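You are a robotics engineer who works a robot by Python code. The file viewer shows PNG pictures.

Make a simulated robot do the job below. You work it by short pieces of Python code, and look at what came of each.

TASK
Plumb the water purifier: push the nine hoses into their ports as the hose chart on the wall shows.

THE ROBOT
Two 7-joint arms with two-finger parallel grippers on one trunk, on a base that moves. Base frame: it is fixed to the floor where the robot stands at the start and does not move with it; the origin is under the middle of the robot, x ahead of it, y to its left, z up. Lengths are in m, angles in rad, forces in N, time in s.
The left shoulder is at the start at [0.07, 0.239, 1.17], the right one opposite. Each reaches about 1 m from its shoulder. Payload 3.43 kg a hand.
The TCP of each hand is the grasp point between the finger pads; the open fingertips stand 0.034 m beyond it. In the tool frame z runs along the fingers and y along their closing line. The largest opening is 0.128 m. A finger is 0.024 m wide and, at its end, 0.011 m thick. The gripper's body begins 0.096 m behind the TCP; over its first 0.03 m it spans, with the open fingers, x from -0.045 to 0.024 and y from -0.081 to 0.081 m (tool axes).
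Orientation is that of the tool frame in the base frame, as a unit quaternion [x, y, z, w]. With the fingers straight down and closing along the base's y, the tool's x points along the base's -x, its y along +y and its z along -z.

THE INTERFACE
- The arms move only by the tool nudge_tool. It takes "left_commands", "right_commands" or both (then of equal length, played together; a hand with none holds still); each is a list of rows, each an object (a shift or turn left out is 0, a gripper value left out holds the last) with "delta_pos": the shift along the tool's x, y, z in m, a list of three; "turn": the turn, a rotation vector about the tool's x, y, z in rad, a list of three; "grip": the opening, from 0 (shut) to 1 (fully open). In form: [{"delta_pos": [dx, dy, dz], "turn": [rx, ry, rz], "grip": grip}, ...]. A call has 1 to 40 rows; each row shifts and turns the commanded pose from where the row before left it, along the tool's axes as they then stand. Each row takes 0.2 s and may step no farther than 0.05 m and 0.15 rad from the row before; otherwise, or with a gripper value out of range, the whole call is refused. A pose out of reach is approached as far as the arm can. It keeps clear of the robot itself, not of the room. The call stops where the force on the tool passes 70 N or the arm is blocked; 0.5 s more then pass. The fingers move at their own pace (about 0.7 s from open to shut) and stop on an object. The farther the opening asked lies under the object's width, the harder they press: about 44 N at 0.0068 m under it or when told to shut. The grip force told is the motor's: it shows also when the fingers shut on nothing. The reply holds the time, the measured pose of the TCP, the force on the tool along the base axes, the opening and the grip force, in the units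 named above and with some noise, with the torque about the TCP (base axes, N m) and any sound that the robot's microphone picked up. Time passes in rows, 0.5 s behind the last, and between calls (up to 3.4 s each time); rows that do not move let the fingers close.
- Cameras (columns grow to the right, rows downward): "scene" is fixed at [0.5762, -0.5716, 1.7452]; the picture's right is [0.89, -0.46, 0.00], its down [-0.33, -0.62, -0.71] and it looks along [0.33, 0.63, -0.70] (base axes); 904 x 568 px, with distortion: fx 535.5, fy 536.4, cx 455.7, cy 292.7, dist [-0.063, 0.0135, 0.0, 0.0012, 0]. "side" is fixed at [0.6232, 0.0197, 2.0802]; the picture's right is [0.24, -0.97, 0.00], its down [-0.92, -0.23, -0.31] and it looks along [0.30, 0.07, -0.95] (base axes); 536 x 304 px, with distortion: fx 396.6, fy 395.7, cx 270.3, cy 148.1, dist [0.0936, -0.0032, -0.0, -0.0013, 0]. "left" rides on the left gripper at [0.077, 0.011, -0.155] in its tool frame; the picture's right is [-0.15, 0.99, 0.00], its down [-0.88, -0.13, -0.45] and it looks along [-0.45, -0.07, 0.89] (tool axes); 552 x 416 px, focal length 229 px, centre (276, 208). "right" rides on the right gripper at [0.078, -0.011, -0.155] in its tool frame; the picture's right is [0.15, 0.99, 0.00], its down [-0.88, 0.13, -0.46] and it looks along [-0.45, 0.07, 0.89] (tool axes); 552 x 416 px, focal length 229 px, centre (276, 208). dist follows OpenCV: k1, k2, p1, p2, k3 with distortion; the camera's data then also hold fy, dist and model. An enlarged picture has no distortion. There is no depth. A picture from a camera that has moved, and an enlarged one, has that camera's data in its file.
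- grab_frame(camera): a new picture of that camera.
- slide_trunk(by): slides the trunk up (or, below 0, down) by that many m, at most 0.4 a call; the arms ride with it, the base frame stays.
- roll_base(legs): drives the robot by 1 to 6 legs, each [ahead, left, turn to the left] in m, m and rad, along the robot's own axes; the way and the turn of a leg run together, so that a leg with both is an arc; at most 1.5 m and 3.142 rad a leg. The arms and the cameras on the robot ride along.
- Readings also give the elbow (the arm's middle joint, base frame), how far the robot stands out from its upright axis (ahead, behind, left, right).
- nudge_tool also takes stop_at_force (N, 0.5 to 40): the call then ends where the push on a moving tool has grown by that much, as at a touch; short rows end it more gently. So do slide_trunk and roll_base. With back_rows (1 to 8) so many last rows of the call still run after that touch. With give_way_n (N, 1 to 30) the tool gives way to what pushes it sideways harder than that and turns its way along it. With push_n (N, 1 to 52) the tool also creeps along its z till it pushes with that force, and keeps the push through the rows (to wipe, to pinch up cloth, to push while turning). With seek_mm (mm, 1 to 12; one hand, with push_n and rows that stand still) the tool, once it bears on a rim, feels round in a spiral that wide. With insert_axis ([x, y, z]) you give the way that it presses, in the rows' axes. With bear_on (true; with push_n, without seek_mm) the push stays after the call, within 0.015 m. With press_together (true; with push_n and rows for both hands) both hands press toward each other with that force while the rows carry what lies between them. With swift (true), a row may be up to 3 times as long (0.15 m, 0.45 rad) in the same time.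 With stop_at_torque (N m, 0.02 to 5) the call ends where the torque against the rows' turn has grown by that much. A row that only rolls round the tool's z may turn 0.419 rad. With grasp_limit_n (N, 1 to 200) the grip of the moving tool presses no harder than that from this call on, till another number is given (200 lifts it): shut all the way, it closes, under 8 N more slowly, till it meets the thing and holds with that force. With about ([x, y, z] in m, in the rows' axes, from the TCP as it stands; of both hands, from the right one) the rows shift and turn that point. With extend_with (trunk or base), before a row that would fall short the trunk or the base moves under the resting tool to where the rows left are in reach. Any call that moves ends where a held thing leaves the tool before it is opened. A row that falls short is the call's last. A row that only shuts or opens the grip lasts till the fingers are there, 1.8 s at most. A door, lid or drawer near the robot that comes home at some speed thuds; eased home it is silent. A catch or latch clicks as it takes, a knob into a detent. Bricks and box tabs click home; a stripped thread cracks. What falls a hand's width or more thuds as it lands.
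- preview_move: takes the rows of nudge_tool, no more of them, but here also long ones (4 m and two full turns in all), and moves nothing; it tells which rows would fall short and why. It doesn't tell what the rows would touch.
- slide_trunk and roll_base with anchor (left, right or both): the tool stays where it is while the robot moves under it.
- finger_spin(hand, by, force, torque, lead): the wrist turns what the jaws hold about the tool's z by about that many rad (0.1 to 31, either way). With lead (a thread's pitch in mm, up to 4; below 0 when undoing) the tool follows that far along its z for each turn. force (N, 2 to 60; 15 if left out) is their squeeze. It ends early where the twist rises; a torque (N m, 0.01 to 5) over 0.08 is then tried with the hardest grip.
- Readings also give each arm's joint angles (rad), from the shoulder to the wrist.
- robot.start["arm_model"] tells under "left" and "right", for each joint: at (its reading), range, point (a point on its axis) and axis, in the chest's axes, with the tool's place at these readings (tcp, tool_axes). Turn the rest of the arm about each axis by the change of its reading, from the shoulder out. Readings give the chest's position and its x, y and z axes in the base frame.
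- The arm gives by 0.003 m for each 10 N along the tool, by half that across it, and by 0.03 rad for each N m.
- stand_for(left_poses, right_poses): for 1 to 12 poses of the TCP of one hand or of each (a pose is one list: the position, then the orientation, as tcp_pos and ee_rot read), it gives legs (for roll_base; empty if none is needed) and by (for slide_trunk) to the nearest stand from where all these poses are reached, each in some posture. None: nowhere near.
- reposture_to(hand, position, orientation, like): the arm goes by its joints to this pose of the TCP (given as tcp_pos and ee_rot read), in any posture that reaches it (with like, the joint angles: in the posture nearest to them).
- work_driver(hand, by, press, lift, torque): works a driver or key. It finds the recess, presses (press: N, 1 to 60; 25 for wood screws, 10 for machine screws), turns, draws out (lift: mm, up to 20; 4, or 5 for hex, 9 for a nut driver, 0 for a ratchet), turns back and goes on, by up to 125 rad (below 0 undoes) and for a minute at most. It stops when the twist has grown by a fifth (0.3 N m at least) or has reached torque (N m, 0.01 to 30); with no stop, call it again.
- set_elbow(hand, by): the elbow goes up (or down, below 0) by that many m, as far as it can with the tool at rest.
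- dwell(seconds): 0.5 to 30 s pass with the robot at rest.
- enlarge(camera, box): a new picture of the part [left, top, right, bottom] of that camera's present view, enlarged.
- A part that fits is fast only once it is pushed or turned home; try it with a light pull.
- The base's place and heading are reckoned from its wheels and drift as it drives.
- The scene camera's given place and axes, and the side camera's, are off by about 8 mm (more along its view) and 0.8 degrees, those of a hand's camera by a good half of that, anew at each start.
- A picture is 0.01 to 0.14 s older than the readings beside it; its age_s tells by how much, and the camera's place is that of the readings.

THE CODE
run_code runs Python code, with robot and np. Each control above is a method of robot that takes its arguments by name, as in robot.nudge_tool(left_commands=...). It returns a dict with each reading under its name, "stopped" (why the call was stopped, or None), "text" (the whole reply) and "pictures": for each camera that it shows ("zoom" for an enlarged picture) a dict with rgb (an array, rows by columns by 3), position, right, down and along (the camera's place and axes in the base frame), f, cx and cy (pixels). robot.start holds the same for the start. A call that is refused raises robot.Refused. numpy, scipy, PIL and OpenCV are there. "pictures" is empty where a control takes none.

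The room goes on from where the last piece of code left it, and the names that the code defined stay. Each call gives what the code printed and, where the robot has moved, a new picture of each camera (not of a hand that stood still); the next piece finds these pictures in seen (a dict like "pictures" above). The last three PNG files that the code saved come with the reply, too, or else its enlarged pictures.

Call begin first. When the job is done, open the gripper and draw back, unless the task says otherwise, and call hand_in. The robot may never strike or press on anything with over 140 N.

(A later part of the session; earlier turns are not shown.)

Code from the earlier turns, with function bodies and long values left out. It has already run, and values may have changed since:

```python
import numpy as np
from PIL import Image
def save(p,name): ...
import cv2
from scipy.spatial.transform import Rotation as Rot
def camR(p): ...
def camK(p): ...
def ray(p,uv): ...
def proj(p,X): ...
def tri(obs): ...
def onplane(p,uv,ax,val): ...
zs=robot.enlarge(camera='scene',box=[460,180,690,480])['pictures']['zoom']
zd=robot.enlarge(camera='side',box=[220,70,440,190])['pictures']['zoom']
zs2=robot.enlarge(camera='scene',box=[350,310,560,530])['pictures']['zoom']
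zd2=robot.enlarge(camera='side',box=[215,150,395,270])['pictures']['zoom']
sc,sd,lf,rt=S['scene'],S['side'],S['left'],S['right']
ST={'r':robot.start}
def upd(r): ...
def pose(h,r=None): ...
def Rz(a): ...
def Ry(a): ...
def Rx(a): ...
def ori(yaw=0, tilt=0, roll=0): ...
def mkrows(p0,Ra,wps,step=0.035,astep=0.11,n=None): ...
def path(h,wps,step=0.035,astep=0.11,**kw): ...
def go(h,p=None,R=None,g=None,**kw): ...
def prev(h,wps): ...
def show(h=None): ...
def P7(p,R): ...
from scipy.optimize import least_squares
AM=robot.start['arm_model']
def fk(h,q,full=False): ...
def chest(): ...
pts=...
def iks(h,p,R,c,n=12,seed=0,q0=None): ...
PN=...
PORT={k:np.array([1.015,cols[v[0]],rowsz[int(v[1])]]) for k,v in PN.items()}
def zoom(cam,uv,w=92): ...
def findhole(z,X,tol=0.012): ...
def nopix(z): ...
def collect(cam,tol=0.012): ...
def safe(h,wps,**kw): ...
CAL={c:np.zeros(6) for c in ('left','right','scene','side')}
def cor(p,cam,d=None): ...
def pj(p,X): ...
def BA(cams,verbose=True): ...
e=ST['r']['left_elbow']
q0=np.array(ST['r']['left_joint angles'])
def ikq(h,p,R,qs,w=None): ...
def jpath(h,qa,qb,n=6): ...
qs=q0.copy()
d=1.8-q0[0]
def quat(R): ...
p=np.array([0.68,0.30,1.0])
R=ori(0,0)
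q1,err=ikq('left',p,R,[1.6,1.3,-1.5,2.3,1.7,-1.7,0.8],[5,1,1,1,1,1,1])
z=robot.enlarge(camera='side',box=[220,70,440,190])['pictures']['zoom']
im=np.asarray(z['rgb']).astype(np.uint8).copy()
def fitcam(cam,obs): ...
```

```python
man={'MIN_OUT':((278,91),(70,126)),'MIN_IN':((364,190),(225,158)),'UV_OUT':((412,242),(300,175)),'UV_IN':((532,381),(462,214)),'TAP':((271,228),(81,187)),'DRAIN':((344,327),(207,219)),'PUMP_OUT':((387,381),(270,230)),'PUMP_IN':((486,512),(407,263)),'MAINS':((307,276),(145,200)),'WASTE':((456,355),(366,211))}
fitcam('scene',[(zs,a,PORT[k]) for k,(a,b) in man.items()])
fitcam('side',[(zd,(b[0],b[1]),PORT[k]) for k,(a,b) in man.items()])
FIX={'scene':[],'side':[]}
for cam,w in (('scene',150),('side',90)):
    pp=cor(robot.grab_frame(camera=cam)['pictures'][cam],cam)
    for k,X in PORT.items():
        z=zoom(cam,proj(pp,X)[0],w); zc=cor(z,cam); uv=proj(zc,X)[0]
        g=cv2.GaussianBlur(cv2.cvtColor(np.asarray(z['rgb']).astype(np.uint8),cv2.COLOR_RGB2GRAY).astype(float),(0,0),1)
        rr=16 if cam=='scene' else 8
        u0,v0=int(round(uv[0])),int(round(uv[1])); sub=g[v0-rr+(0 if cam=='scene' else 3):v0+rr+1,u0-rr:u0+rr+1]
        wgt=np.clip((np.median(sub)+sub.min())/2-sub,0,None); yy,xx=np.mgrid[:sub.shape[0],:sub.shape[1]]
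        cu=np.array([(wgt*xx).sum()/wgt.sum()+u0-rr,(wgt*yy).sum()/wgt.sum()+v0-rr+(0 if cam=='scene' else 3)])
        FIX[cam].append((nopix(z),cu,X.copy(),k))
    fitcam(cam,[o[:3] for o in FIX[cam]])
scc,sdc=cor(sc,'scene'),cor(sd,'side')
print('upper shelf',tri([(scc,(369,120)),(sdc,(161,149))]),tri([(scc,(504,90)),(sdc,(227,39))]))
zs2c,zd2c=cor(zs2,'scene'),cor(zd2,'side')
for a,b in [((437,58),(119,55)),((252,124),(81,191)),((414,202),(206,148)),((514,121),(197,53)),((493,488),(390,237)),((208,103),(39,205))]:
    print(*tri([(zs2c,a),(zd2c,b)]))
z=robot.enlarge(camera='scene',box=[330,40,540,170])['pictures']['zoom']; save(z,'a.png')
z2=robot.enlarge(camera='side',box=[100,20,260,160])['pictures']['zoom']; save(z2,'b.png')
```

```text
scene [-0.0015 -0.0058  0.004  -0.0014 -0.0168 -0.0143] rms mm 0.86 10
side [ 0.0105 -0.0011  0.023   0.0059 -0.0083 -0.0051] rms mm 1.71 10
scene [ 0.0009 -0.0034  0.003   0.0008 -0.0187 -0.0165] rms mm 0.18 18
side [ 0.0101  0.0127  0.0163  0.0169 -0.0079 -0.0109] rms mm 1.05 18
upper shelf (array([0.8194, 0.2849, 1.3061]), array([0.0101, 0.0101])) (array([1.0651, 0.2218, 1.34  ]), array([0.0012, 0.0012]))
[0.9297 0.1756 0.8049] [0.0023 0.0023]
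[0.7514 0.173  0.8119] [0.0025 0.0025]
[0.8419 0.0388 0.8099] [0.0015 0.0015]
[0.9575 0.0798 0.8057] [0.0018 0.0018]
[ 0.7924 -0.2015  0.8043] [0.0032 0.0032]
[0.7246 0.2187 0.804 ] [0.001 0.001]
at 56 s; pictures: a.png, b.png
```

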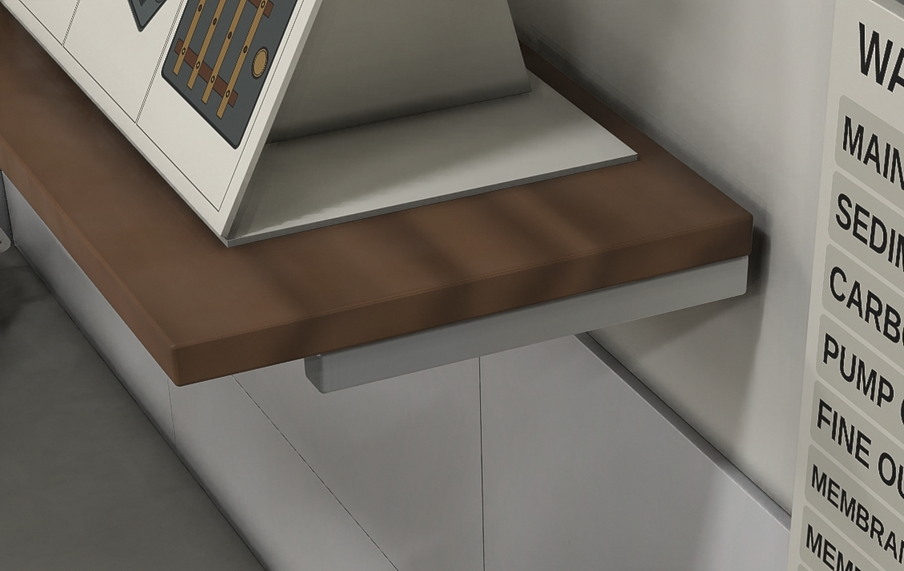

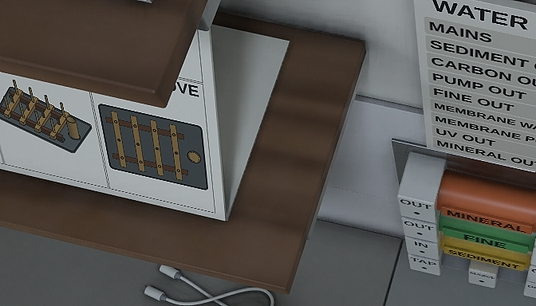

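```python
print(tri([(cor(z,'scene'),(176,347)),(cor(z2,'side'),(289,289))]))
BOXES={'upper':([0.79,0.21,1.28],[1.1,2,2.2]),'wall':([1.05,-2,0],[2,2,3]),'purifier':([1.0,-0.29,0.84],[1.1,0.21,1.14]),'table':([0.44,0.22,0.0],[1.1,2,0.805]),'shelf':([0.72,-0.31,0.76],[1.1,0.22,0.805])}
def boxd(P):
    best=(9,None)
    for k,(lo,hi) in BOXES.items():
        d=np.linalg.norm(np.maximum(0,np.maximum(np.array(lo)-P,P-np.array(hi))))
        if d<best[0]: best=(d,k)
    return best
def armclear(h,q):
    c,Rc=chest(); P,RR,pts_=fk(h,q,True); W=(Rc@pts_.T).T+c
    best=(9,None,None)
    for a,b,r0,r1,nm in ((W[1],W[3],0.07,0.075,'upper arm/elbow'),(W[3],W[5],0.07,0.05,'forearm'),(W[5],W[5]+(Rc@RR)[:,2]*0.08,0.055,0.045,'wrist')):
        for t in np.linspace(0,1,7):
            d,k=boxd(a+(b-a)*t); d-=r0+(r1-r0)*t
            if d<best[0]: best=(round(d,3),k,nm)
    return best
def predict(h,wps,q=None,p=None,R=None):
    q=np.array(ST['r'][h+'_joint angles']) if q is None else q
    if p is None: p,R=pose(h)
    worst=(9,);maxerr=0
    for row in mkrows(p,R,wps,0.05,0.2):
        p=p+R@np.array(row['delta_pos']); R=R@Rot.from_rotvec(row['turn']).as_matrix()
        q,err=ikq(h,p,R,q); maxerr=max(maxerr,err); cl=armclear(h,q)
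        if cl[0]<worst[0]: worst=cl
    return q,worst,round(maxerr,4)
def safe(h,wps,minclear=0.03,**kw):
    t=prev(h,wps)
    if 'every row is in reach' not in t:
        print('NOT MOVED:',t); raise RuntimeError('reach')
    q,worst,err=predict(h,wps)
    if worst[0]<minclear:
        print('NOT MOVED: clearance',worst,q); raise RuntimeError('clear')
    r=path(h,wps,**kw)
    cl=armclear(h,np.array(r[h+'_joint angles']))
    if cl[0]<0.06: print('clearance now',cl,'predicted',worst)
    return r
safe('left',[([0.80,0.15,1.02],ori(0,30)),([0.88,0.06,1.03],ori(0,45))]); show('left')
upd(robot.set_elbow(hand='left',by=1.10-ST['r']['left_elbow'][2])); show('left')
upd(robot.dwell(seconds=0.6)); collect('left',0.014)
for p,R in [([0.90,0.12,0.98],ori(0,45)),([0.90,-0.15,0.98],ori(0,45)),([0.88,-0.05,1.1],ori(-30,60)),([0.88,0.05,1.08],ori(20,60)),([0.88,0.0,1.1],ori(0,65,30)),([0.88,0.0,1.1],ori(0,60,-30))]:
    try: safe('left',[(p,R)])
    except RuntimeError: continue
    upd(robot.dwell(seconds=0.6)); collect('left',0.014); print(ST['r']['left_elbow'])
show('left')
save(robot.grab_frame(camera='left')['pictures']['left'],'a.png')
```

```text
(array([0.8094, 0.2157, 1.3441]), array([0.0019, 0.0019]))
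left p [0.8794 0.0586 1.0308] z [ 0.7043  0.0003 -0.7099] y [0.0029 1.     0.0034] F [-0.4, 1.0, 0.1] w 0.1279 gf 0.1 elb [0.7015, 0.3928, 1.1585] q [1.534, 0.73, -1.41, 2.37, 0.859, -1.703, 1.538]
left p [0.8784 0.0569 1.0284] z [ 0.7093 -0.0034 -0.7049] y [ 0.0045  1.     -0.0003] F [0.2, -0.6, 0.3] w 0.1279 gf 0.2 elb [0.7009, 0.383, 1.0997] q [1.346, 0.695, -1.187, 2.375, 0.799, -1.829, 1.417]
left 10 [('FINE_IN', np.float64(5.9), np.float64(6.4)), ('PURE', np.float64(4.7), np.float64(6.6)), ('SED_OUT', np.float64(6.3), np.float64(6.3)), ('CARB_OUT', np.float64(5.4), np.float64(6.6)), ('TAP', np.float64(8.3), np.float64(6.5)), ('MAINS', np.float64(7.5), np.float64(6.4)), ('DRAIN', np.float64(6.8), np.float64(6.2)), ('PUMP_OUT', np.float64(6.2), np.float64(6.4)), ('PUMP_IN', np.float64(5.6), np.float64(6.5))]
left 11 [('FINE_OUT', np.float64(6.4), np.float64(6.7)), ('FINE_IN', np.float64(5.4), np.float64(6.3)), ('WASTE', np.float64(4.5), np.float64(7.1)), ('SED_IN', np.float64(6.9), np.float64(6.6)), ('CARB_IN', np.float64(5.3), np.float64(6.7)), ('CARB_OUT', np.float64(4.6), np.float64(6.9)), ('TAP', np.float64(7.1), np.float64(6.5)), ('MAINS', np.float64(6.2), np.float64(6.3)), ('DRAIN', np.float64(5.6), np.float64(6.4)), ('PUMP_OUT', np.float64(5.0), np.float64(6.6)), ('PUMP_IN', np.float64(4.0), np.float64(6.8))]
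[0.6455, 0.4422, 1.0785]
left 12 [('CARB_IN', np.float64(5.8), np.float64(6.9)), ('TAP', np.float64(9.7), np.float64(7.6)), ('MAINS', np.float64(8.3), np.float64(7.2)), ('DRAIN', np.float64(7.0), np.float64(6.8)), ('PUMP_OUT', np.float64(5.9), np.float64(6.4)), ('PUMP_IN', np.float64(4.2), np.float64(6.4))]
[0.7814, 0.1818, 1.1107]
left 13 [('UV_OUT', np.float64(5.7), np.float64(6.2)), ('UV_IN', np.float64(6.1), np.float64(5.8)), ('FINE_IN', np.float64(7.1), np.float64(7.5)), ('MEM_IN', np.float64(6.5), np.float64(6.6)), ('WASTE', np.float64(5.9), np.float64(6.3)), ('PURE', np.float64(5.6), np.float64(6.0)), ('SED_OUT', np.float64(7.6), np.float64(8.0)), ('CARB_IN', np.float64(7.2), np.float64(7.0)), ('CARB_OUT', np.float64(6.2), np.float64(6.3)), ('PUMP_OUT', np.float64(7.3), np.float64(7.5)), ('PUMP_IN', np.float64(6.3), np.float64(6.6))]
[0.7061, 0.3853, 1.168]
NOT MOVED: clearance (np.float64(-0.018), 'upper', 'upper arm/elbow') [ 1.7947  0.5061 -1.7164  2.358   0.7928 -1.9871  2.052 ]
NOT MOVED: clearance (np.float64(-0.038), 'upper', 'upper arm/elbow') [ 1.8572  0.3909 -1.8075  2.3771  0.6702 -1.9871  1.5221]
left 14 [('MIN_IN', np.float64(6.2), np.float64(6.5)), ('UV_OUT', np.float64(6.0), np.float64(6.2)), ('UV_IN', np.float64(6.3), np.float64(6.1)), ('FINE_IN', np.float64(7.2), np.float64(6.4)), ('MEM_IN', np.float64(6.9), np.float64(6.3)), ('WASTE', np.float64(6.7), np.float64(6.2)), ('PURE', np.float64(6.6), np.float64(6.3)), ('SED_IN', np.float64(9.1), np.float64(6.8)), ('SED_OUT', np.float64(8.1), np.float64(6.5)), ('CARB_IN', np.float64(8.0), np.float64(6.6)), ('CARB_OUT', np.float64(7.8), np.float64(6.4)), ('TAP', np.float64(10.3), np.float64(6.8)), ('MAINS', np.float64(9.8), np.float64(6.6)), ('DRAIN', np.float64(9.3), np.float64(6.5)), ('PUMP_OUT', np.float64(9.1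), np.float64(6.4))]
[0.7026, 0.3841, 1.1157]
left p [ 0.8809 -0.0007  1.0989] z [ 0.8656 -0.2455 -0.4363] y [-0.0027  0.8692 -0.4945] F [0.2, 0.2, -0.6] w 0.1279 gf 0.0 elb [0.7026, 0.3841, 1.1157] q [1.395, 0.695, -1.216, 2.475, 0.559, -1.611, 1.888]
at 70 s; pictures: scene, left, side, a.png
```

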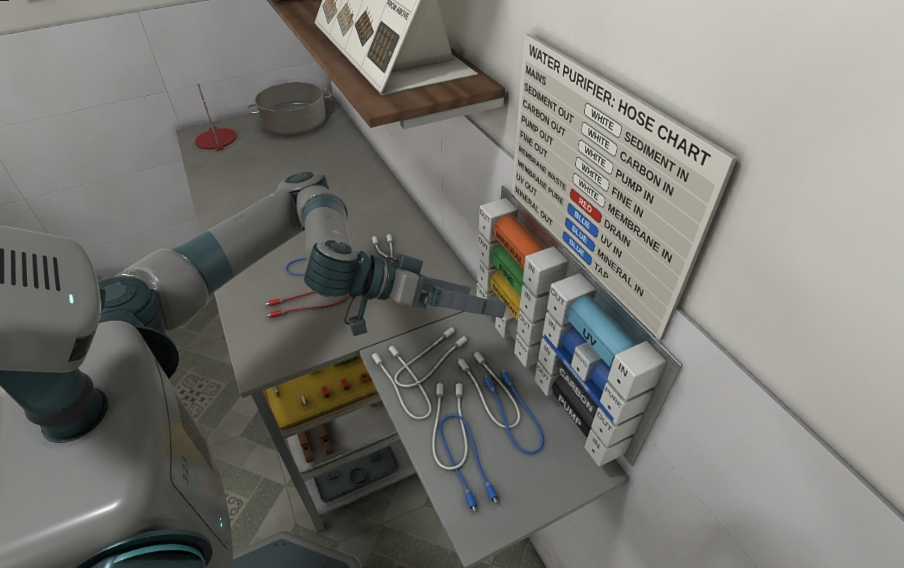

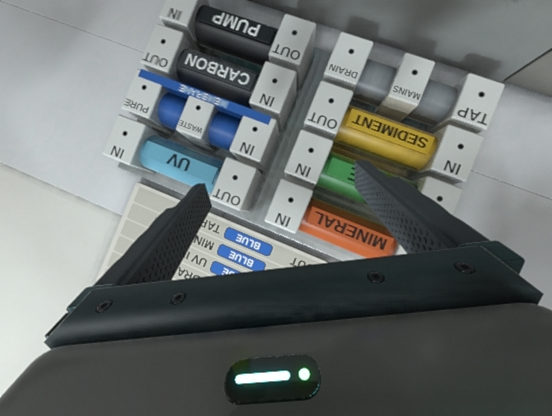

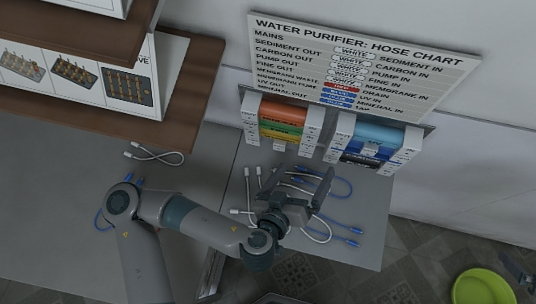

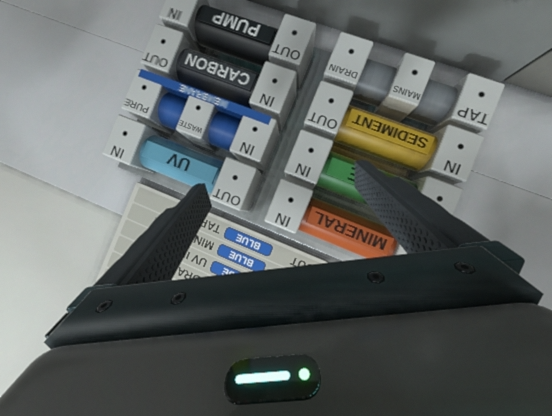

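```python
for p,R in [([0.88,0.05,0.97],ori(0,55,0)),([0.89,0.12,0.95],ori(25,55)),([0.89,0.1,0.95],ori(0,60,25)),([0.89,0.05,0.97],ori(-25,50,0))]:
    try: safe('left',[(p,R)])
    except RuntimeError: continue
    upd(robot.dwell(seconds=0.6)); collect('left',0.014); print(ST['r']['left_elbow'])
BA(['right','left'])
safe('left',[([0.80,0.15,1.0],ori(0,30)),([0.68,0.40,1.0],ori(0,10))]); show('left')
save(robot.grab_frame(camera='left')['pictures']['left'],'a.png')
```

```text
left 15 [('FINE_OUT', np.float64(7.5), np.float64(6.6)), ('FINE_IN', np.float64(6.0), np.float64(6.4)), ('MEM_IN', np.float64(5.6), np.float64(5.9)), ('PURE', np.float64(4.7), np.float64(6.3)), ('SED_OUT', np.float64(6.3), np.float64(6.3)), ('CARB_OUT', np.float64(5.2), np.float64(6.3)), ('TAP', np.float64(8.8), np.float64(6.6)), ('MAINS', np.float64(7.6), np.float64(6.5)), ('DRAIN', np.float64(6.7), np.float64(6.3)), ('PUMP_OUT', np.float64(6.0), np.float64(6.3)), ('PUMP_IN', np.float64(4.9), np.float64(6.3))]
[0.6962, 0.3892, 1.0903]
left 16 [('SED_IN', np.float64(5.8), np.float64(6.1)), ('SED_OUT', np.float64(4.2), np.float64(7.6)), ('CARB_IN', np.float64(3.8), np.float64(8.6)), ('TAP', np.float64(6.2), np.float64(6.4)), ('MAINS', np.float64(5.4), np.float64(6.7)), ('DRAIN', np.float64(4.7), np.float64(7.5)), ('PUMP_OUT', np.float64(4.2), np.float64(8.5))]
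[0.6976, 0.3789, 1.0677]
left 17 [('FINE_OUT', np.float64(7.4), np.float64(6.5)), ('SED_IN', np.float64(7.9), np.float64(6.5)), ('SED_OUT', np.float64(5.9), np.float64(6.5)), ('TAP', np.float64(8.0), np.float64(6.5)), ('MAINS', np.float64(6.8), np.float64(6.3))]
[0.6984, 0.3843, 1.1026]
left 18 [('WASTE', np.float64(4.7), np.float64(5.3)), ('SED_IN', np.float64(8.0), np.float64(8.3)), ('SED_OUT', np.float64(5.8), np.float64(6.3)), ('CARB_IN', np.float64(5.6), np.float64(6.2)), ('TAP', np.float64(8.4), np.float64(8.1)), ('MAINS', np.float64(7.1), np.float64(7.0)), ('DRAIN', np.float64(6.1), np.float64(6.3)), ('PUMP_OUT', np.float64(5.5), np.float64(6.3)), ('PUMP_IN', np.float64(4.6), np.float64(5.9))]
[0.6434, 0.4545, 1.1381]
0 right 13 mean [ 0.52 -0.87] sd [0.29 0.08]
1 right 9 mean [-0.3  -0.46] sd [0.14 0.12]
2 right 11 mean [-0.82  0.33] sd [0.1  0.17]
3 right 13 mean [-0.75  0.25] sd [0.11 0.08]
4 right 17 mean [-0.27  0.9 ] sd [0.37 0.16]
5 right 12 mean [ 0.53 -0.02] sd [0.12 0.16]
6 right 16 mean [ 1.18 -0.05] sd [0.15 0.1 ]
7 right 5 mean [-0.88 -0.21] sd [0.32 0.09]
8 right 18 mean [ 0.08 -0.15] sd [0.14 0.11]
9 left 10 mean [ 0.37 -1.59] sd [0.22 0.23]
10 left 9 mean [-0.56  0.08] sd [0.27 0.3 ]
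11 left 11 mean [-0.01  0.11] sd [0.35 0.31]
12 left 6 mean [ 0.29 -0.47] sd [0.24 0.2 ]
13 left 11 mean [ 0.22 -0.2 ] sd [0.15 0.16]
14 left 15 mean [-0.17  0.22] sd [0.13 0.16]
15 left 11 mean [-0.67  0.22] sd [0.16 0.16]
16 left 7 mean [ 0.56 -0.1 ] sd [0.09 0.11]
17 left 5 mean [-0.62  0.75] sd [0.09 0.06]
18 left 9 mean [0.56 0.13] sd [0.25 0.18]
right [ 0.0013 -0.0047 -0.0048 -0.0008  0.0018 -0.0028]
left [-0.0028  0.0021  0.0025 -0.0062 -0.0035  0.0008]
MIN_OUT [1.007  0.172  1.0866]
MIN_IN [1.008  0.0019 1.0866]
UV_OUT [ 1.0084 -0.0783  1.0866]
UV_IN [ 1.0093 -0.2486  1.0868]
FINE_OUT [1.0069 0.1721 1.0168]
FINE_IN [1.008  0.0018 1.0168]
MEM_IN [ 1.0083 -0.0782  1.0167]
WASTE [ 1.0087 -0.1633  1.0167]
PURE [ 1.0094 -0.2487  1.0166]
SED_IN [1.0064 0.1717 0.9469]
SED_OUT [1.0079 0.0018 0.9468]
CARB_IN [ 1.0082 -0.0785  0.9468]
CARB_OUT [ 1.0096 -0.2487  0.9465]
TAP [1.0068 0.172  0.8769]
MAINS [1.0074 0.087  0.8768]
DRAIN [1.0077 0.0019 0.8768]
PUMP_OUT [ 1.0083 -0.0783  0.8767]
PUMP_IN [ 1.0097 -0.2486  0.8765]
left p [0.6757 0.3976 1.0002] z [ 0.1773  0.0023 -0.9842] y [-0.0042  1.      0.0016] F [0.3, -0.1, 0.5] w 0.1279 gf 0.0 elb [0.346, 0.5624, 1.1673] q [1.658, 1.681, -1.429, 2.286, 1.611, -1.602, 0.609]
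at 83 s; pictures: scene, left, side, a.png
```

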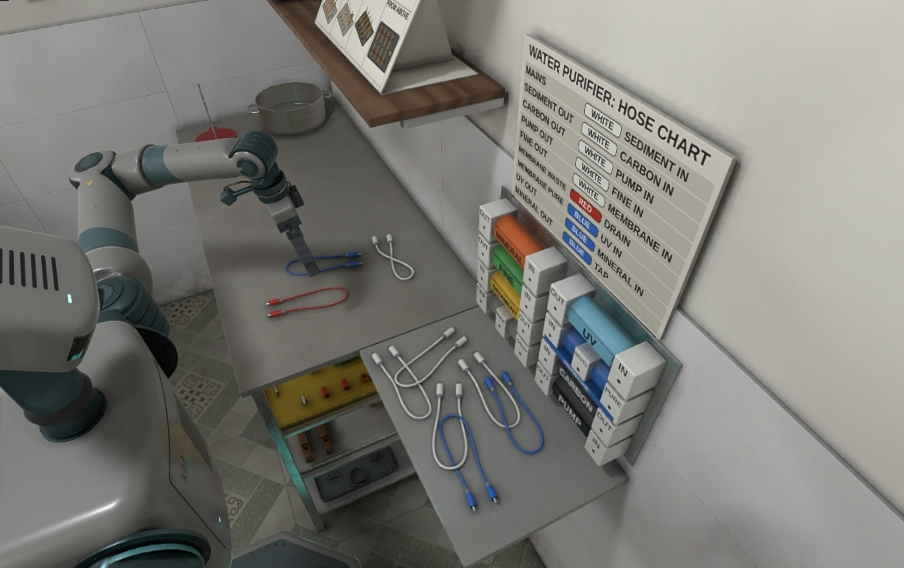

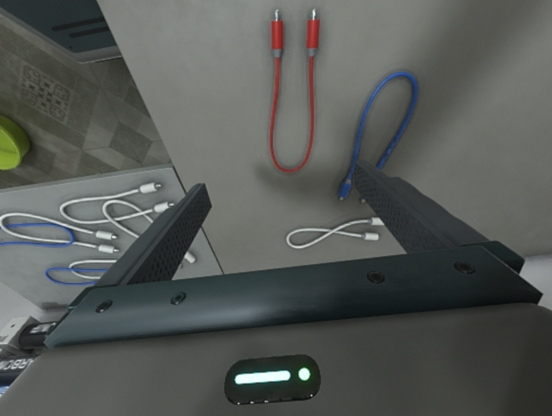

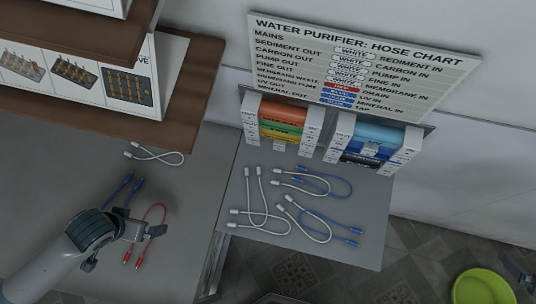

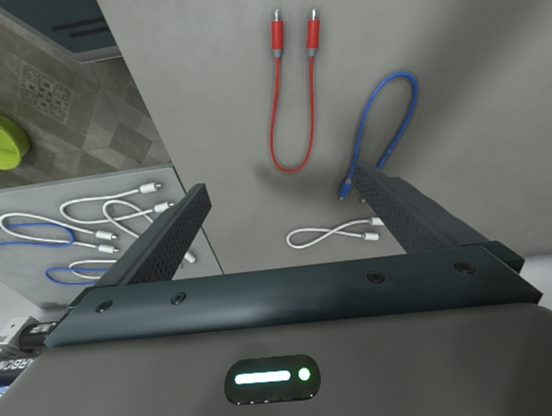

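```python
ycol={'A':0.172,'a':0.087,'B':0.0019,'C':-0.0783,'c':-0.1634,'D':-0.2486}
for k,v in PN.items(): PORT[k]=np.array([1.0080-0.006*ycol[v[0]],ycol[v[0]],0.8768+0.07*(4-int(v[1]))])
YAW0=0.35
def shot(cam): return cor(robot.grab_frame(camera=cam)['pictures'][cam],cam)
def zbox(cam,Xs,pad=4):
    pp=shot(cam); H,W=pp['rgb'].shape[:2]; uv=proj(pp,np.array(Xs,float))
    l,t=np.floor(uv.min(0))-pad; r_,b=np.ceil(uv.max(0))+pad
    l=int(np.clip(l,0,W-20));t=int(np.clip(t,0,H-20));r_=int(np.clip(r_,l+16,W));b=int(np.clip(b,t+16,H))
    return cor(robot.enlarge(camera=cam,box=[l,t,r_,b])['pictures']['zoom'],cam)
def ortho(cam,x0,x1,y0,y1,z,res=None,tiles=(1,1),grid=0.02,name=None,marks=()):
    res=res or max((x1-x0)/800,(y1-y0)/1000)
    H=int(round((x1-x0)/res));W=int(round((y1-y0)/res)); out=np.zeros((H,W,3),np.uint8)
    hs=np.linspace(0,H,tiles[0]+1).astype(int); ws=np.linspace(0,W,tiles[1]+1).astype(int)
    for i in range(tiles[0]):
        for j in range(tiles[1]):
            vv,uu=np.mgrid[hs[i]:hs[i+1],ws[j]:ws[j+1]]
            X=np.stack([x1-vv*res,y1-uu*res,np.full(vv.shape,z)],-1)
            zz=zbox(cam,[X[0,0],X[0,-1],X[-1,0],X[-1,-1]])
            uv,_=pj(zz,X.reshape(-1,3)); uv=uv.reshape(vv.shape+(2,)).astype(np.float32)
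            out[hs[i]:hs[i+1],ws[j]:ws[j+1]]=cv2.remap(np.asarray(zz['rgb']).astype(np.uint8),uv[...,0],uv[...,1],cv2.INTER_LINEAR)
    raw=out.copy(); ov=out.copy()
    for x in np.arange(np.ceil(x0/grid)*grid,x1,grid):
        v=int(round((x1-x)/res)); cv2.line(ov,(0,v),(W,v),(255,255,0),1); cv2.putText(out,'%.3f'%x,(2,v-2),0,0.38,(255,255,0),1); cv2.putText(ov,'%.3f'%x,(2,v-2),0,0.38,(255,255,0),1)
    for y in np.arange(np.ceil(y0/grid)*grid,y1,grid):
        u=int(round((y1-y)/res)); cv2.line(ov,(u,0),(u,H),(255,255,0),1); cv2.putText(out,'%.2f'%y,(u+2,12),0,0.38,(255,255,0),1); cv2.putText(ov,'%.2f'%y,(u+2,12),0,0.38,(255,255,0),1)
    out=cv2.addWeighted(out,0.82,ov,0.18,0)
    for m in marks: cv2.circle(out,(int(round((y1-m[1])/res)),int(round((x1-m[0])/res))),3,(255,0,255),1)
    if name: Image.fromarray(out).save(name)
    ST['o']=dict(x1=x1,y1=y1,res=res,z=z,raw=raw)
    return ST['o']
def oxy(uv,o=None):
    o=o or ST['o']; return np.array([o['x1']-uv[1]*o['res'],o['y1']-uv[0]*o['res'],o['z']])
safe('right',[([0.88,-0.35,1.05],ori(0,25)),([0.90,-0.04,1.02],ori(0,15))]); show('right')
upd(robot.dwell(seconds=0.6))
o=ortho('right',0.70,1.02,-0.28,0.24,0.808,res=0.0005,tiles=(2,2),name='a.png',grid=0.04)
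```

```text
right p [ 0.9033 -0.0384  1.0234] z [ 0.2598  0.0029 -0.9656] y [0.0074 1.     0.005 ] F [-0.2, 0.4, 0.0] w 0.1278 gf 0.0 elb [0.7596, -0.3602, 1.3261] q [1.981, 0.108, -1.874, 1.637, -1.44, 1.272, -1.644]
at 87 s; pictures: scene, right, side, a.png
```

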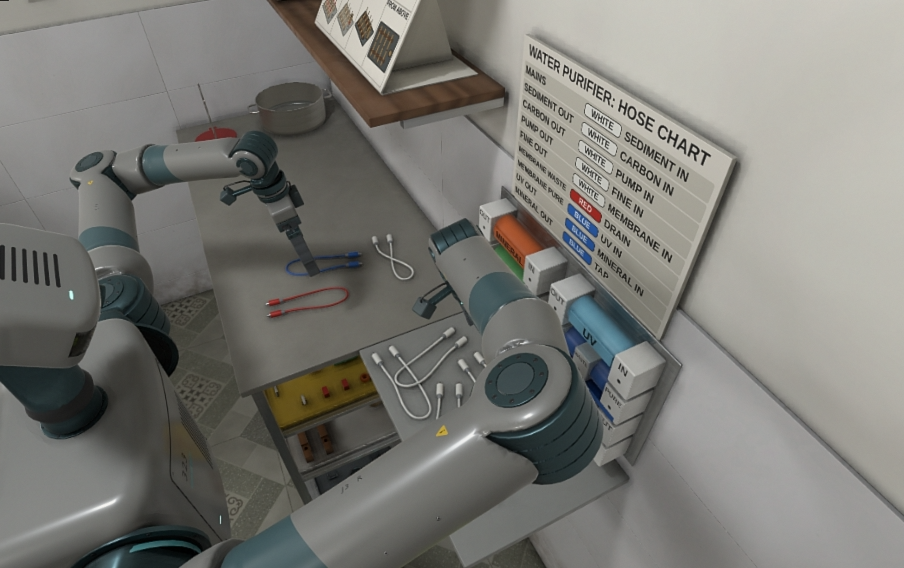

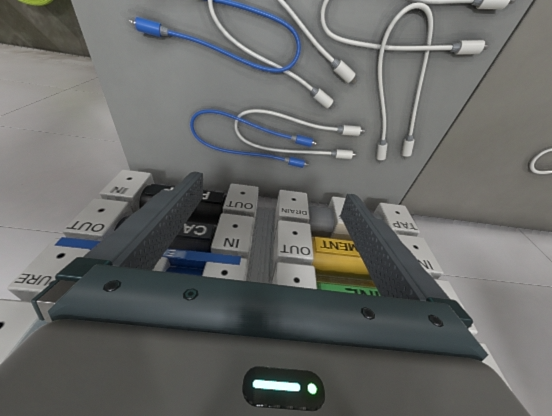

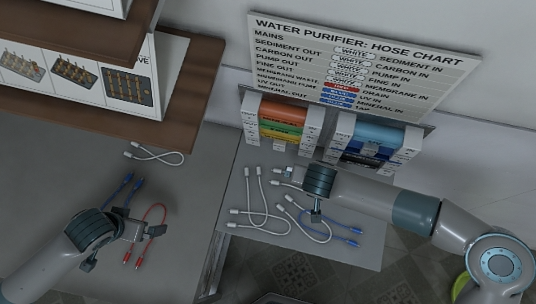

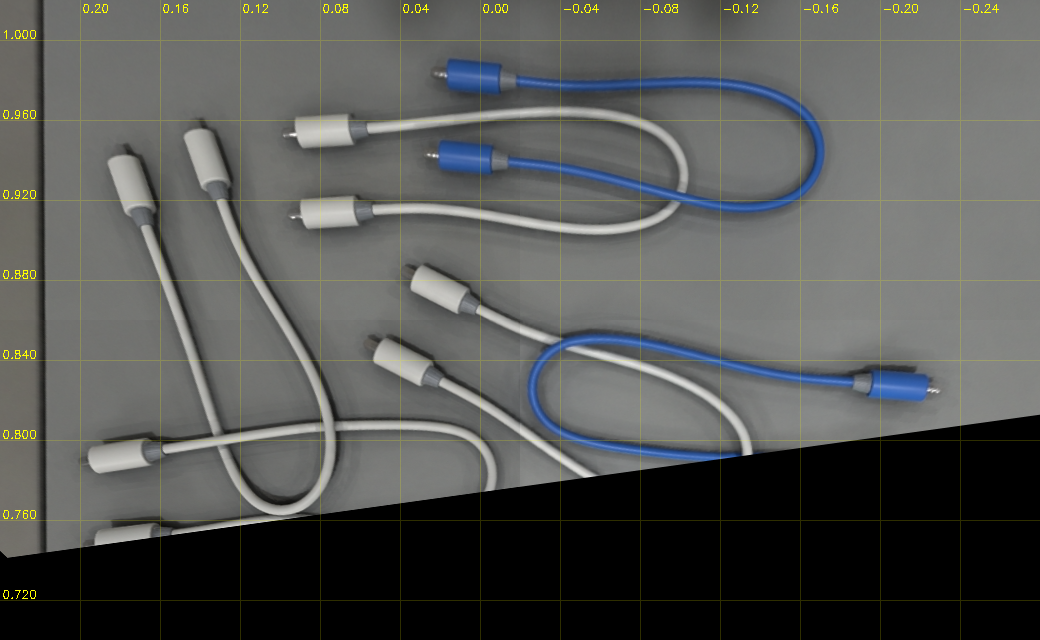

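```python
o1=o
safe('right',[([0.84,-0.04,1.02],ori(0,10))]); show('right')
upd(robot.dwell(seconds=0.6))
o2=ortho('right',0.70,1.02,-0.28,0.24,0.808,res=0.0005,tiles=(2,2),name='a.png',grid=0.04)
safe('left',[([0.76,0.47,1.02],ori(0,5))]); show('left')
upd(robot.dwell(seconds=0.6))
o3=ortho('left',0.54,1.0,0.34,0.70,0.808,res=0.0005,tiles=(2,2),name='b.png',grid=0.04)
```

```text
right p [ 0.8387 -0.0407  1.0197] z [ 0.1773 -0.0035 -0.9841] y [-0.0056  1.     -0.0045] F [0.3, 0.5, 0.3] w 0.1278 gf 0.1 elb [0.7526, -0.3694, 1.338] q [2.012, 0.127, -1.848, 1.785, -1.361, 1.286, -1.557]
NOT MOVED: clearance (np.float64(0.001), 'upper', 'wrist') [ 1.6728  1.4944 -1.4183  1.8568  1.6187 -1.7318  0.3657]
Traceback (most recent call last):
  File "code23", line 5, in <module>
    safe('left',[([0.76,0.47,1.02],ori(0,5))]); show('left')
    ~~~~^^^^^^^^^^^^^^^^^^^^^^^^^^^^^^^^^^^^^^
  File "code20", line 32, in safe
    print('NOT MOVED: clearance',worst,q); raise RuntimeError('clear')
                                           ^^^^^^^^^^^^^^^^^^^^^^^^^^^
RuntimeError: clear
at 89 s; pictures: scene, right, side, a.png
```

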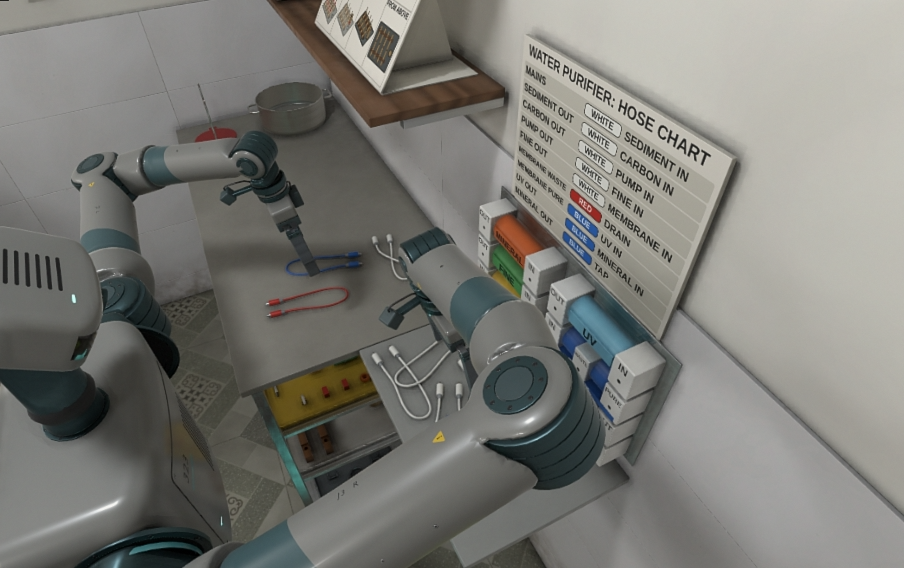

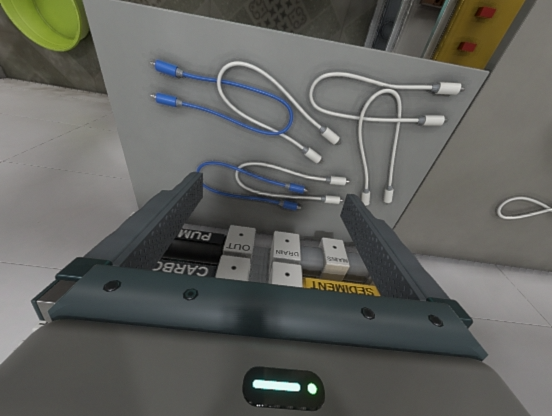

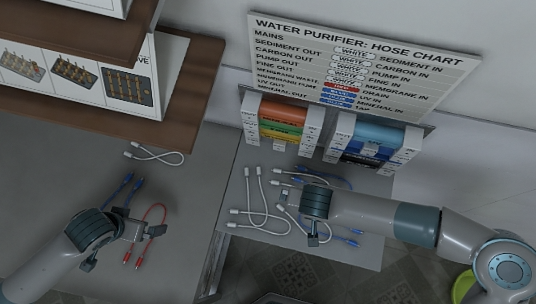

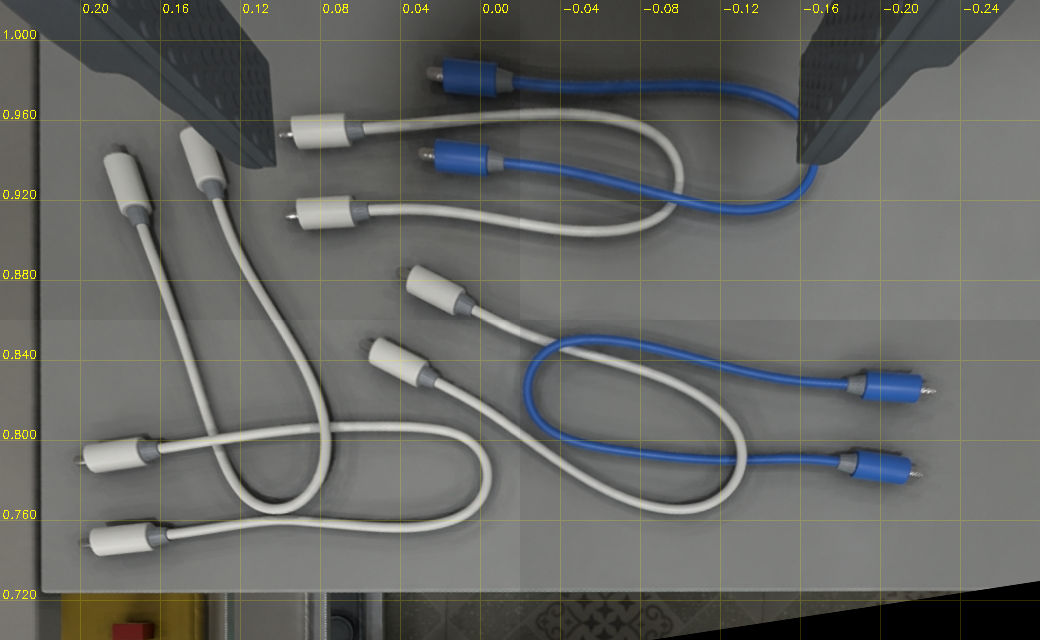

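```python
ps=[];ts=[]
for i in range(8):
    r=upd(robot.dwell(seconds=0.5)); ps.append(nopix(robot.grab_frame(camera='right')['pictures']['right'])); ts.append(pose('right'))
Rm=Rot.from_matrix([camR(q) for q in ps]).mean()
print(np.std([q['position'] for q in ps],0),np.std([(Rot.from_matrix(camR(q))*Rm.inv()).as_rotvec() for q in ps],0))
print(np.array([t[0] for t in ts]))
TILT=40
safe('right',[([0.90,-0.24,0.95],ori(0,TILT),0.22),([0.90,-0.24,0.855],ori(0,TILT))]); show('right')
r=go('right',[0.90,-0.24,0.82],None,step=0.002,stop_at_force=3); print(r['text'])
z=zbox('scene',[[0.86,-0.22,0.8],[0.96,-0.28,0.9],[0.96,-0.2,0.8],[0.86,-0.28,0.9]]); save(z,'a.png')
```

```text
[0. 0. 0.] [0. 0. 0.]
[[ 0.8384 -0.0403  1.0199]
 [ 0.8383 -0.0403  1.02  ]
 [ 0.8384 -0.0403  1.02  ]
 [ 0.8384 -0.0403  1.02  ]
 [ 0.8384 -0.0403  1.02  ]
 [ 0.8384 -0.0403  1.02  ]
 [ 0.8384 -0.0403  1.02  ]
 [ 0.8384 -0.0403  1.02  ]]
right p [ 0.9021 -0.243   0.8544] z [ 0.6377 -0.0007 -0.7703] y [0.0019 1.     0.0007] F [-0.1, 0.2, 0.2] w 0.0285 gf 0.0 elb [0.743, -0.5372, 1.2071] q [1.724, 0.522, -2.182, 2.175, -2.517, 1.241, -1.157]
STOPPED: stopped in row 14 (right hand): the force on the tool changed by as much as was asked; the commanded pose now lies on the row's line, as far along as the tool got
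time: 99.5
left_tcp_pos: [0.6764, 0.3999, 0.9989]
left_ee_rot: [-0.002, 0.996, 0.001, 0.089]
left_wrist_force: [0.0, -0.5, -0.6]
left_torque: [0.0, 0.04, 0.02]
left_width: 0.1279
left_grip_force: 0.1
left_joint angles: [1.635, 1.684, -1.415, 2.292, 1.606, -1.593, 0.609]
left_elbow: [0.3429, 0.5618, 1.1711]
right_tcp_pos: [0.8978, -0.242, 0.8345]
right_ee_rot: [0.001, 0.941, 0.0, 0.339]
right_wrist_force: [0.1, 0.1, 0.0]
right_torque: [0.0, 0.01, -0.07]
right_width: 0.0285
right_grip_force: 0.0
right_joint angles: [1.681, 0.515, -2.19, 2.161, -2.56, 1.248, -1.141]
right_elbow: [0.7457, -0.5336, 1.1924]
right joints allow a turn about the tool's z of: [5.061, -2.094]
trunk travel left (down, up): [-0.648, 0.292]
robot x, y, heading: [0.289, -0.1055, 0.003]
stands out: [0.639, 0.299, 0.744, 0.508]
chest position: [0.2939, -0.1053, 1.1678]
chest axes: [[1.0, 0.0006, -0.0029], [-0.0006, 1.0, -0.0014], [0.0029, 0.0014, 1.0]]
stopped in row 14 (right hand): the force on the tool changed by as much as was asked; the commanded pose now lies on the row's line, as far along as the tool got
at 99 s; pictures: scene, right, side, a.png
```

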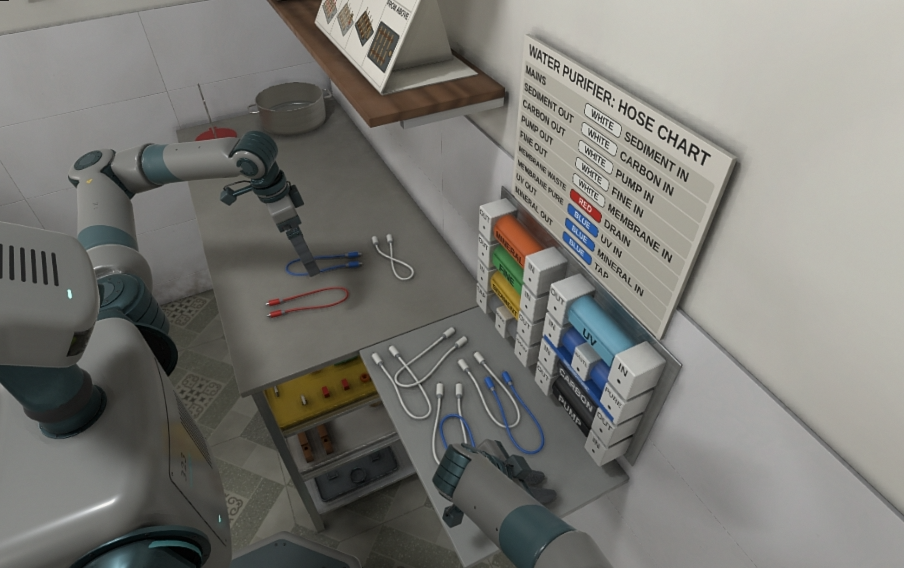

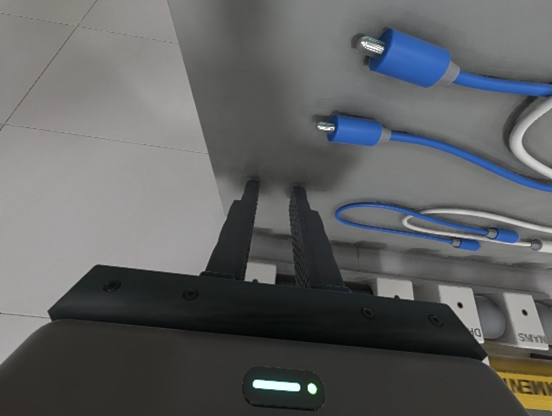

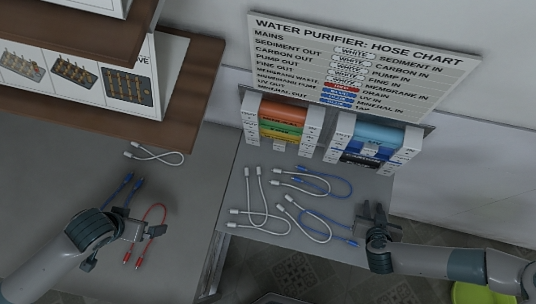

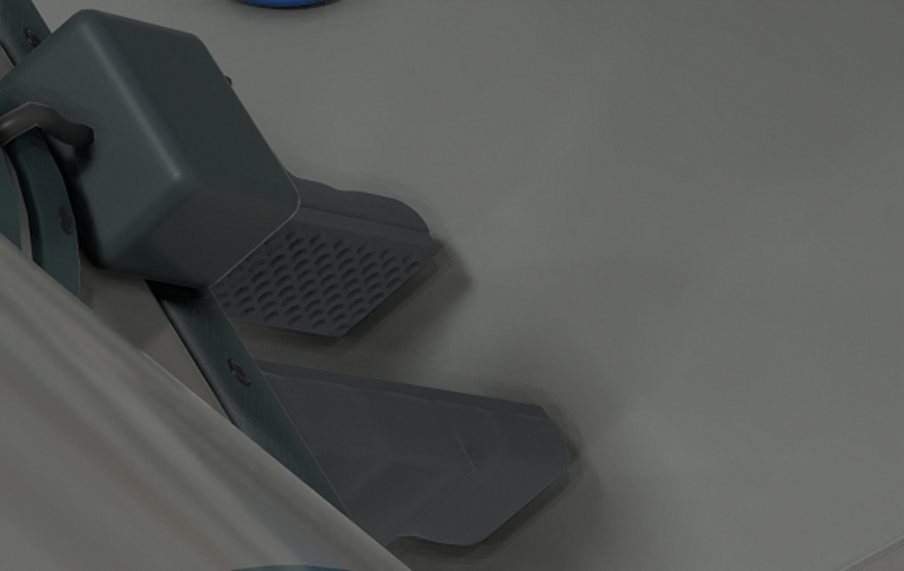

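```python
ZS=0.800
def perr(h,p,R):
    p0,R0_=pose(h); return np.array(p)-p0,Rot.from_matrix(R@R0_.T).as_rotvec()
def fine(h,p,R,tol=0.0007,atol=0.006,n=4,verbose=True):
    for i in range(n):
        e,a=perr(h,p,R)
        if np.linalg.norm(e)<tol and np.linalg.norm(a)<atol: break
        go(h,p,R)
    e,a=perr(h,p,R)
    if verbose: print('fine',i,(e*1000).round(1),np.degrees(a).round(2))
def parkR():
    safe('right',[([0.88,-0.42,1.03],ori(0,35)),([0.82,-0.60,1.0],ori(0,30))])
go('right',pose('right')[0]+[0,0,0.1]); parkR()
R=ori(0,10)
safe('left',[([0.78,0.15,0.98],ori(0,20),0.25),([0.86,-0.1,0.97],ori(0,20)),([0.932,-0.168,0.90],R)]); show('left')
fine('left',[0.932,-0.168,0.90],R)
o=ortho('left',0.88,1.0,-0.23,-0.08,0.804,name='a.png',res=0.0002)
```

```text
clearance now (np.float64(0.052), 'purifier', 'wrist') predicted (np.float64(0.032), 'upper', 'upper arm/elbow')
left p [ 0.9335 -0.1699  0.9003] z [ 0.1714  0.0018 -0.9852] y [0.0018 1.     0.0022] F [-0.2, 0.1, 0.1] w 0.032 gf 0.0 elb [0.788, 0.1537, 1.1328] q [1.478, 0.127, -1.532, 1.494, 1.306, -1.552, 1.361]
fine 3 [ 0.1 -0.5 -1.6] [ 0.34 -0.13  0.03]
at 112 s; pictures: scene, right, left, side, a.png
```

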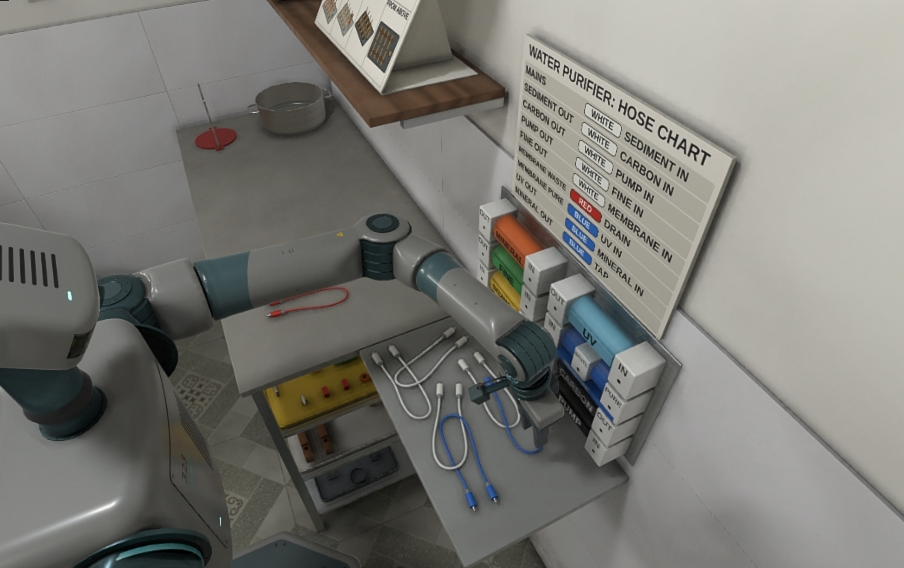

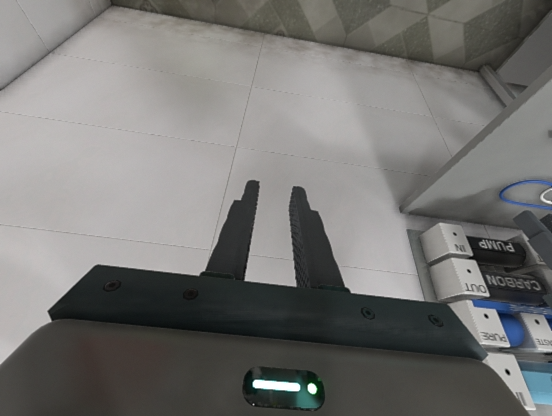

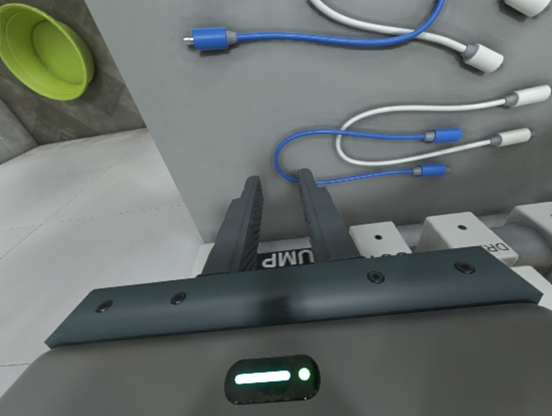

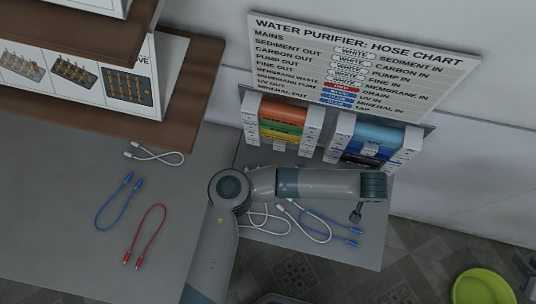

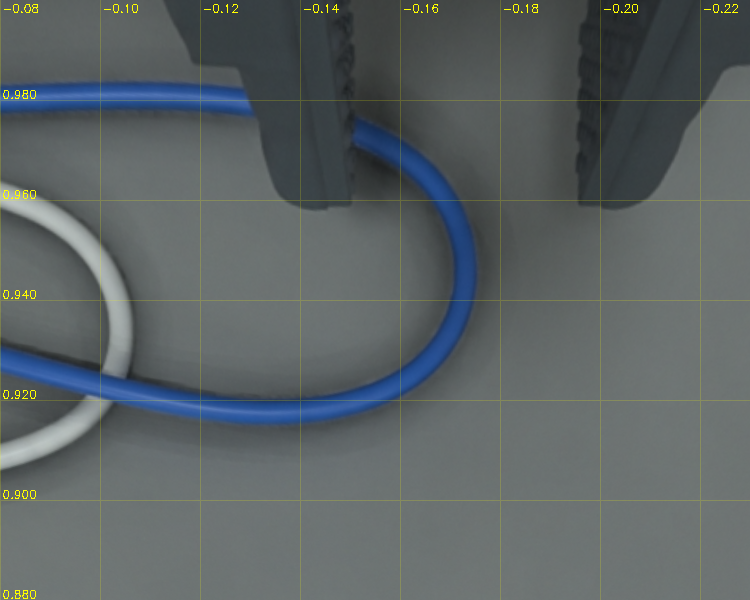

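```python
def rel(h,d,n=1,g=None,extra=0,**kw):
    p,R=pose(h); rows=[{'delta_pos':[float(x) for x in R.T@np.array(d,float)/n]} for i in range(n)]+[{'delta_pos':[0,0,0]}]*extra
    if g is not None: rows[0]=dict(rows[0],grip=float(g))
    return upd(robot.nudge_tool(**{h+'_commands':rows},**kw))
p0,Ra=pose('left')
def rep(s):
    p,R=pose('left'); print(s,((p-p0)*1000).round(1),np.degrees(Rot.from_matrix(R@Ra.T).as_rotvec()).round(2),ST['r']['chest position'],ST['r']['left_joint angles'])
for d in [(0,0,0),(0,0,0),(0,0,-1),(0,0,-1),(0,0,-1),(0,0,-1),(0,0,1),(0,0,1),(0,0,1),(0,0,1),(0,1,0),(0,1,0),(0,1,0),(0,-1,0),(0,-1,0),(0,-1,0)]:
    rel('left',np.array(d)*0.001); rep(str(d))
upd(robot.dwell(seconds=2)); rep('dwell')
```

```text
(0, 0, 0) [-2.4 -0.9 -0.4] [0. 0. 0.] [0.2948, -0.1087, 1.1702] [1.477, 0.136, -1.527, 1.51, 1.306, -1.552, 1.37]
(0, 0, 0) [-2.3 -0.9 -0.3] [0. 0. 0.] [0.2949, -0.1087, 1.1702] [1.477, 0.136, -1.527, 1.51, 1.306, -1.552, 1.37]
(0, 0, -1) [-1.9  0.9 -0.5] [0. 0. 0.] [0.2949, -0.1087, 1.1702] [1.477, 0.136, -1.527, 1.513, 1.304, -1.552, 1.372]
(0, 0, -1) [-1.3  0.3 -2.5] [0. 0. 0.] [0.2949, -0.1087, 1.1702] [1.473, 0.136, -1.529, 1.51, 1.302, -1.55, 1.37]
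(0, 0, -1) [-1.4 -1.4 -2.7] [0. 0. 0.] [0.2949, -0.1087, 1.1702] [1.473, 0.138, -1.529, 1.511, 1.3, -1.55, 1.37]
(0, 0, -1) [-1.9 -1.4 -3.8] [0. 0. 0.] [0.2949, -0.1087, 1.1702] [1.471, 0.138, -1.529, 1.511, 1.299, -1.548, 1.37]
(0, 0, 1) [-1.7 -1.6 -3.9] [0. 0. 0.] [0.2949, -0.1087, 1.1702] [1.471, 0.136, -1.529, 1.511, 1.299, -1.548, 1.37]
(0, 0, 1) [-1.4 -0.4 -3.2] [0. 0. 0.] [0.2949, -0.1087, 1.1702] [1.473, 0.138, -1.527, 1.511, 1.3, -1.55, 1.37]
(0, 0, 1) [-2.   0.1 -0.7] [0. 0. 0.] [0.2949, -0.1087, 1.1702] [1.473, 0.138, -1.527, 1.511, 1.302, -1.552, 1.368]
(0, 0, 1) [-2.2 -1.3 -0.5] [0. 0. 0.] [0.2949, -0.1087, 1.1702] [1.475, 0.136, -1.525, 1.51, 1.302, -1.552, 1.368]
(0, 1, 0) [-1.8  0.6  0.7] [0. 0. 0.] [0.2948, -0.1087, 1.1702] [1.477, 0.14, -1.524, 1.513, 1.304, -1.553, 1.368]
(0, 1, 0) [-1.3  2.   0.7] [0. 0. 0.] [0.2949, -0.1087, 1.1702] [1.475, 0.141, -1.524, 1.517, 1.304, -1.553, 1.37]
(0, 1, 0) [-1.7  0.6 -0.1] [0. 0. 0.] [0.2949, -0.1087, 1.1702] [1.475, 0.143, -1.524, 1.52, 1.304, -1.555, 1.37]
(0, -1, 0) [-1.7  0.8 -0.2] [0. 0. 0.] [0.2948, -0.1087, 1.1702] [1.475, 0.143, -1.524, 1.52, 1.304, -1.555, 1.37]
(0, -1, 0) [-3.   1.3 -1.3] [0. 0. 0.] [0.2948, -0.1088, 1.1702] [1.475, 0.14, -1.524, 1.517, 1.302, -1.555, 1.372]
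(0, -1, 0) [-2.9  1.1 -1.4] [0. 0. 0.] [0.2949, -0.1087, 1.1702] [1.475, 0.14, -1.524, 1.517, 1.302, -1.555, 1.37]
dwell [-2.1  0.1 -1.1] [0. 0. 0.] [0.2949, -0.1087, 1.1702] [1.475, 0.138, -1.524, 1.513, 1.302, -1.553, 1.37]
at 121 s; pictures: scene, side
```

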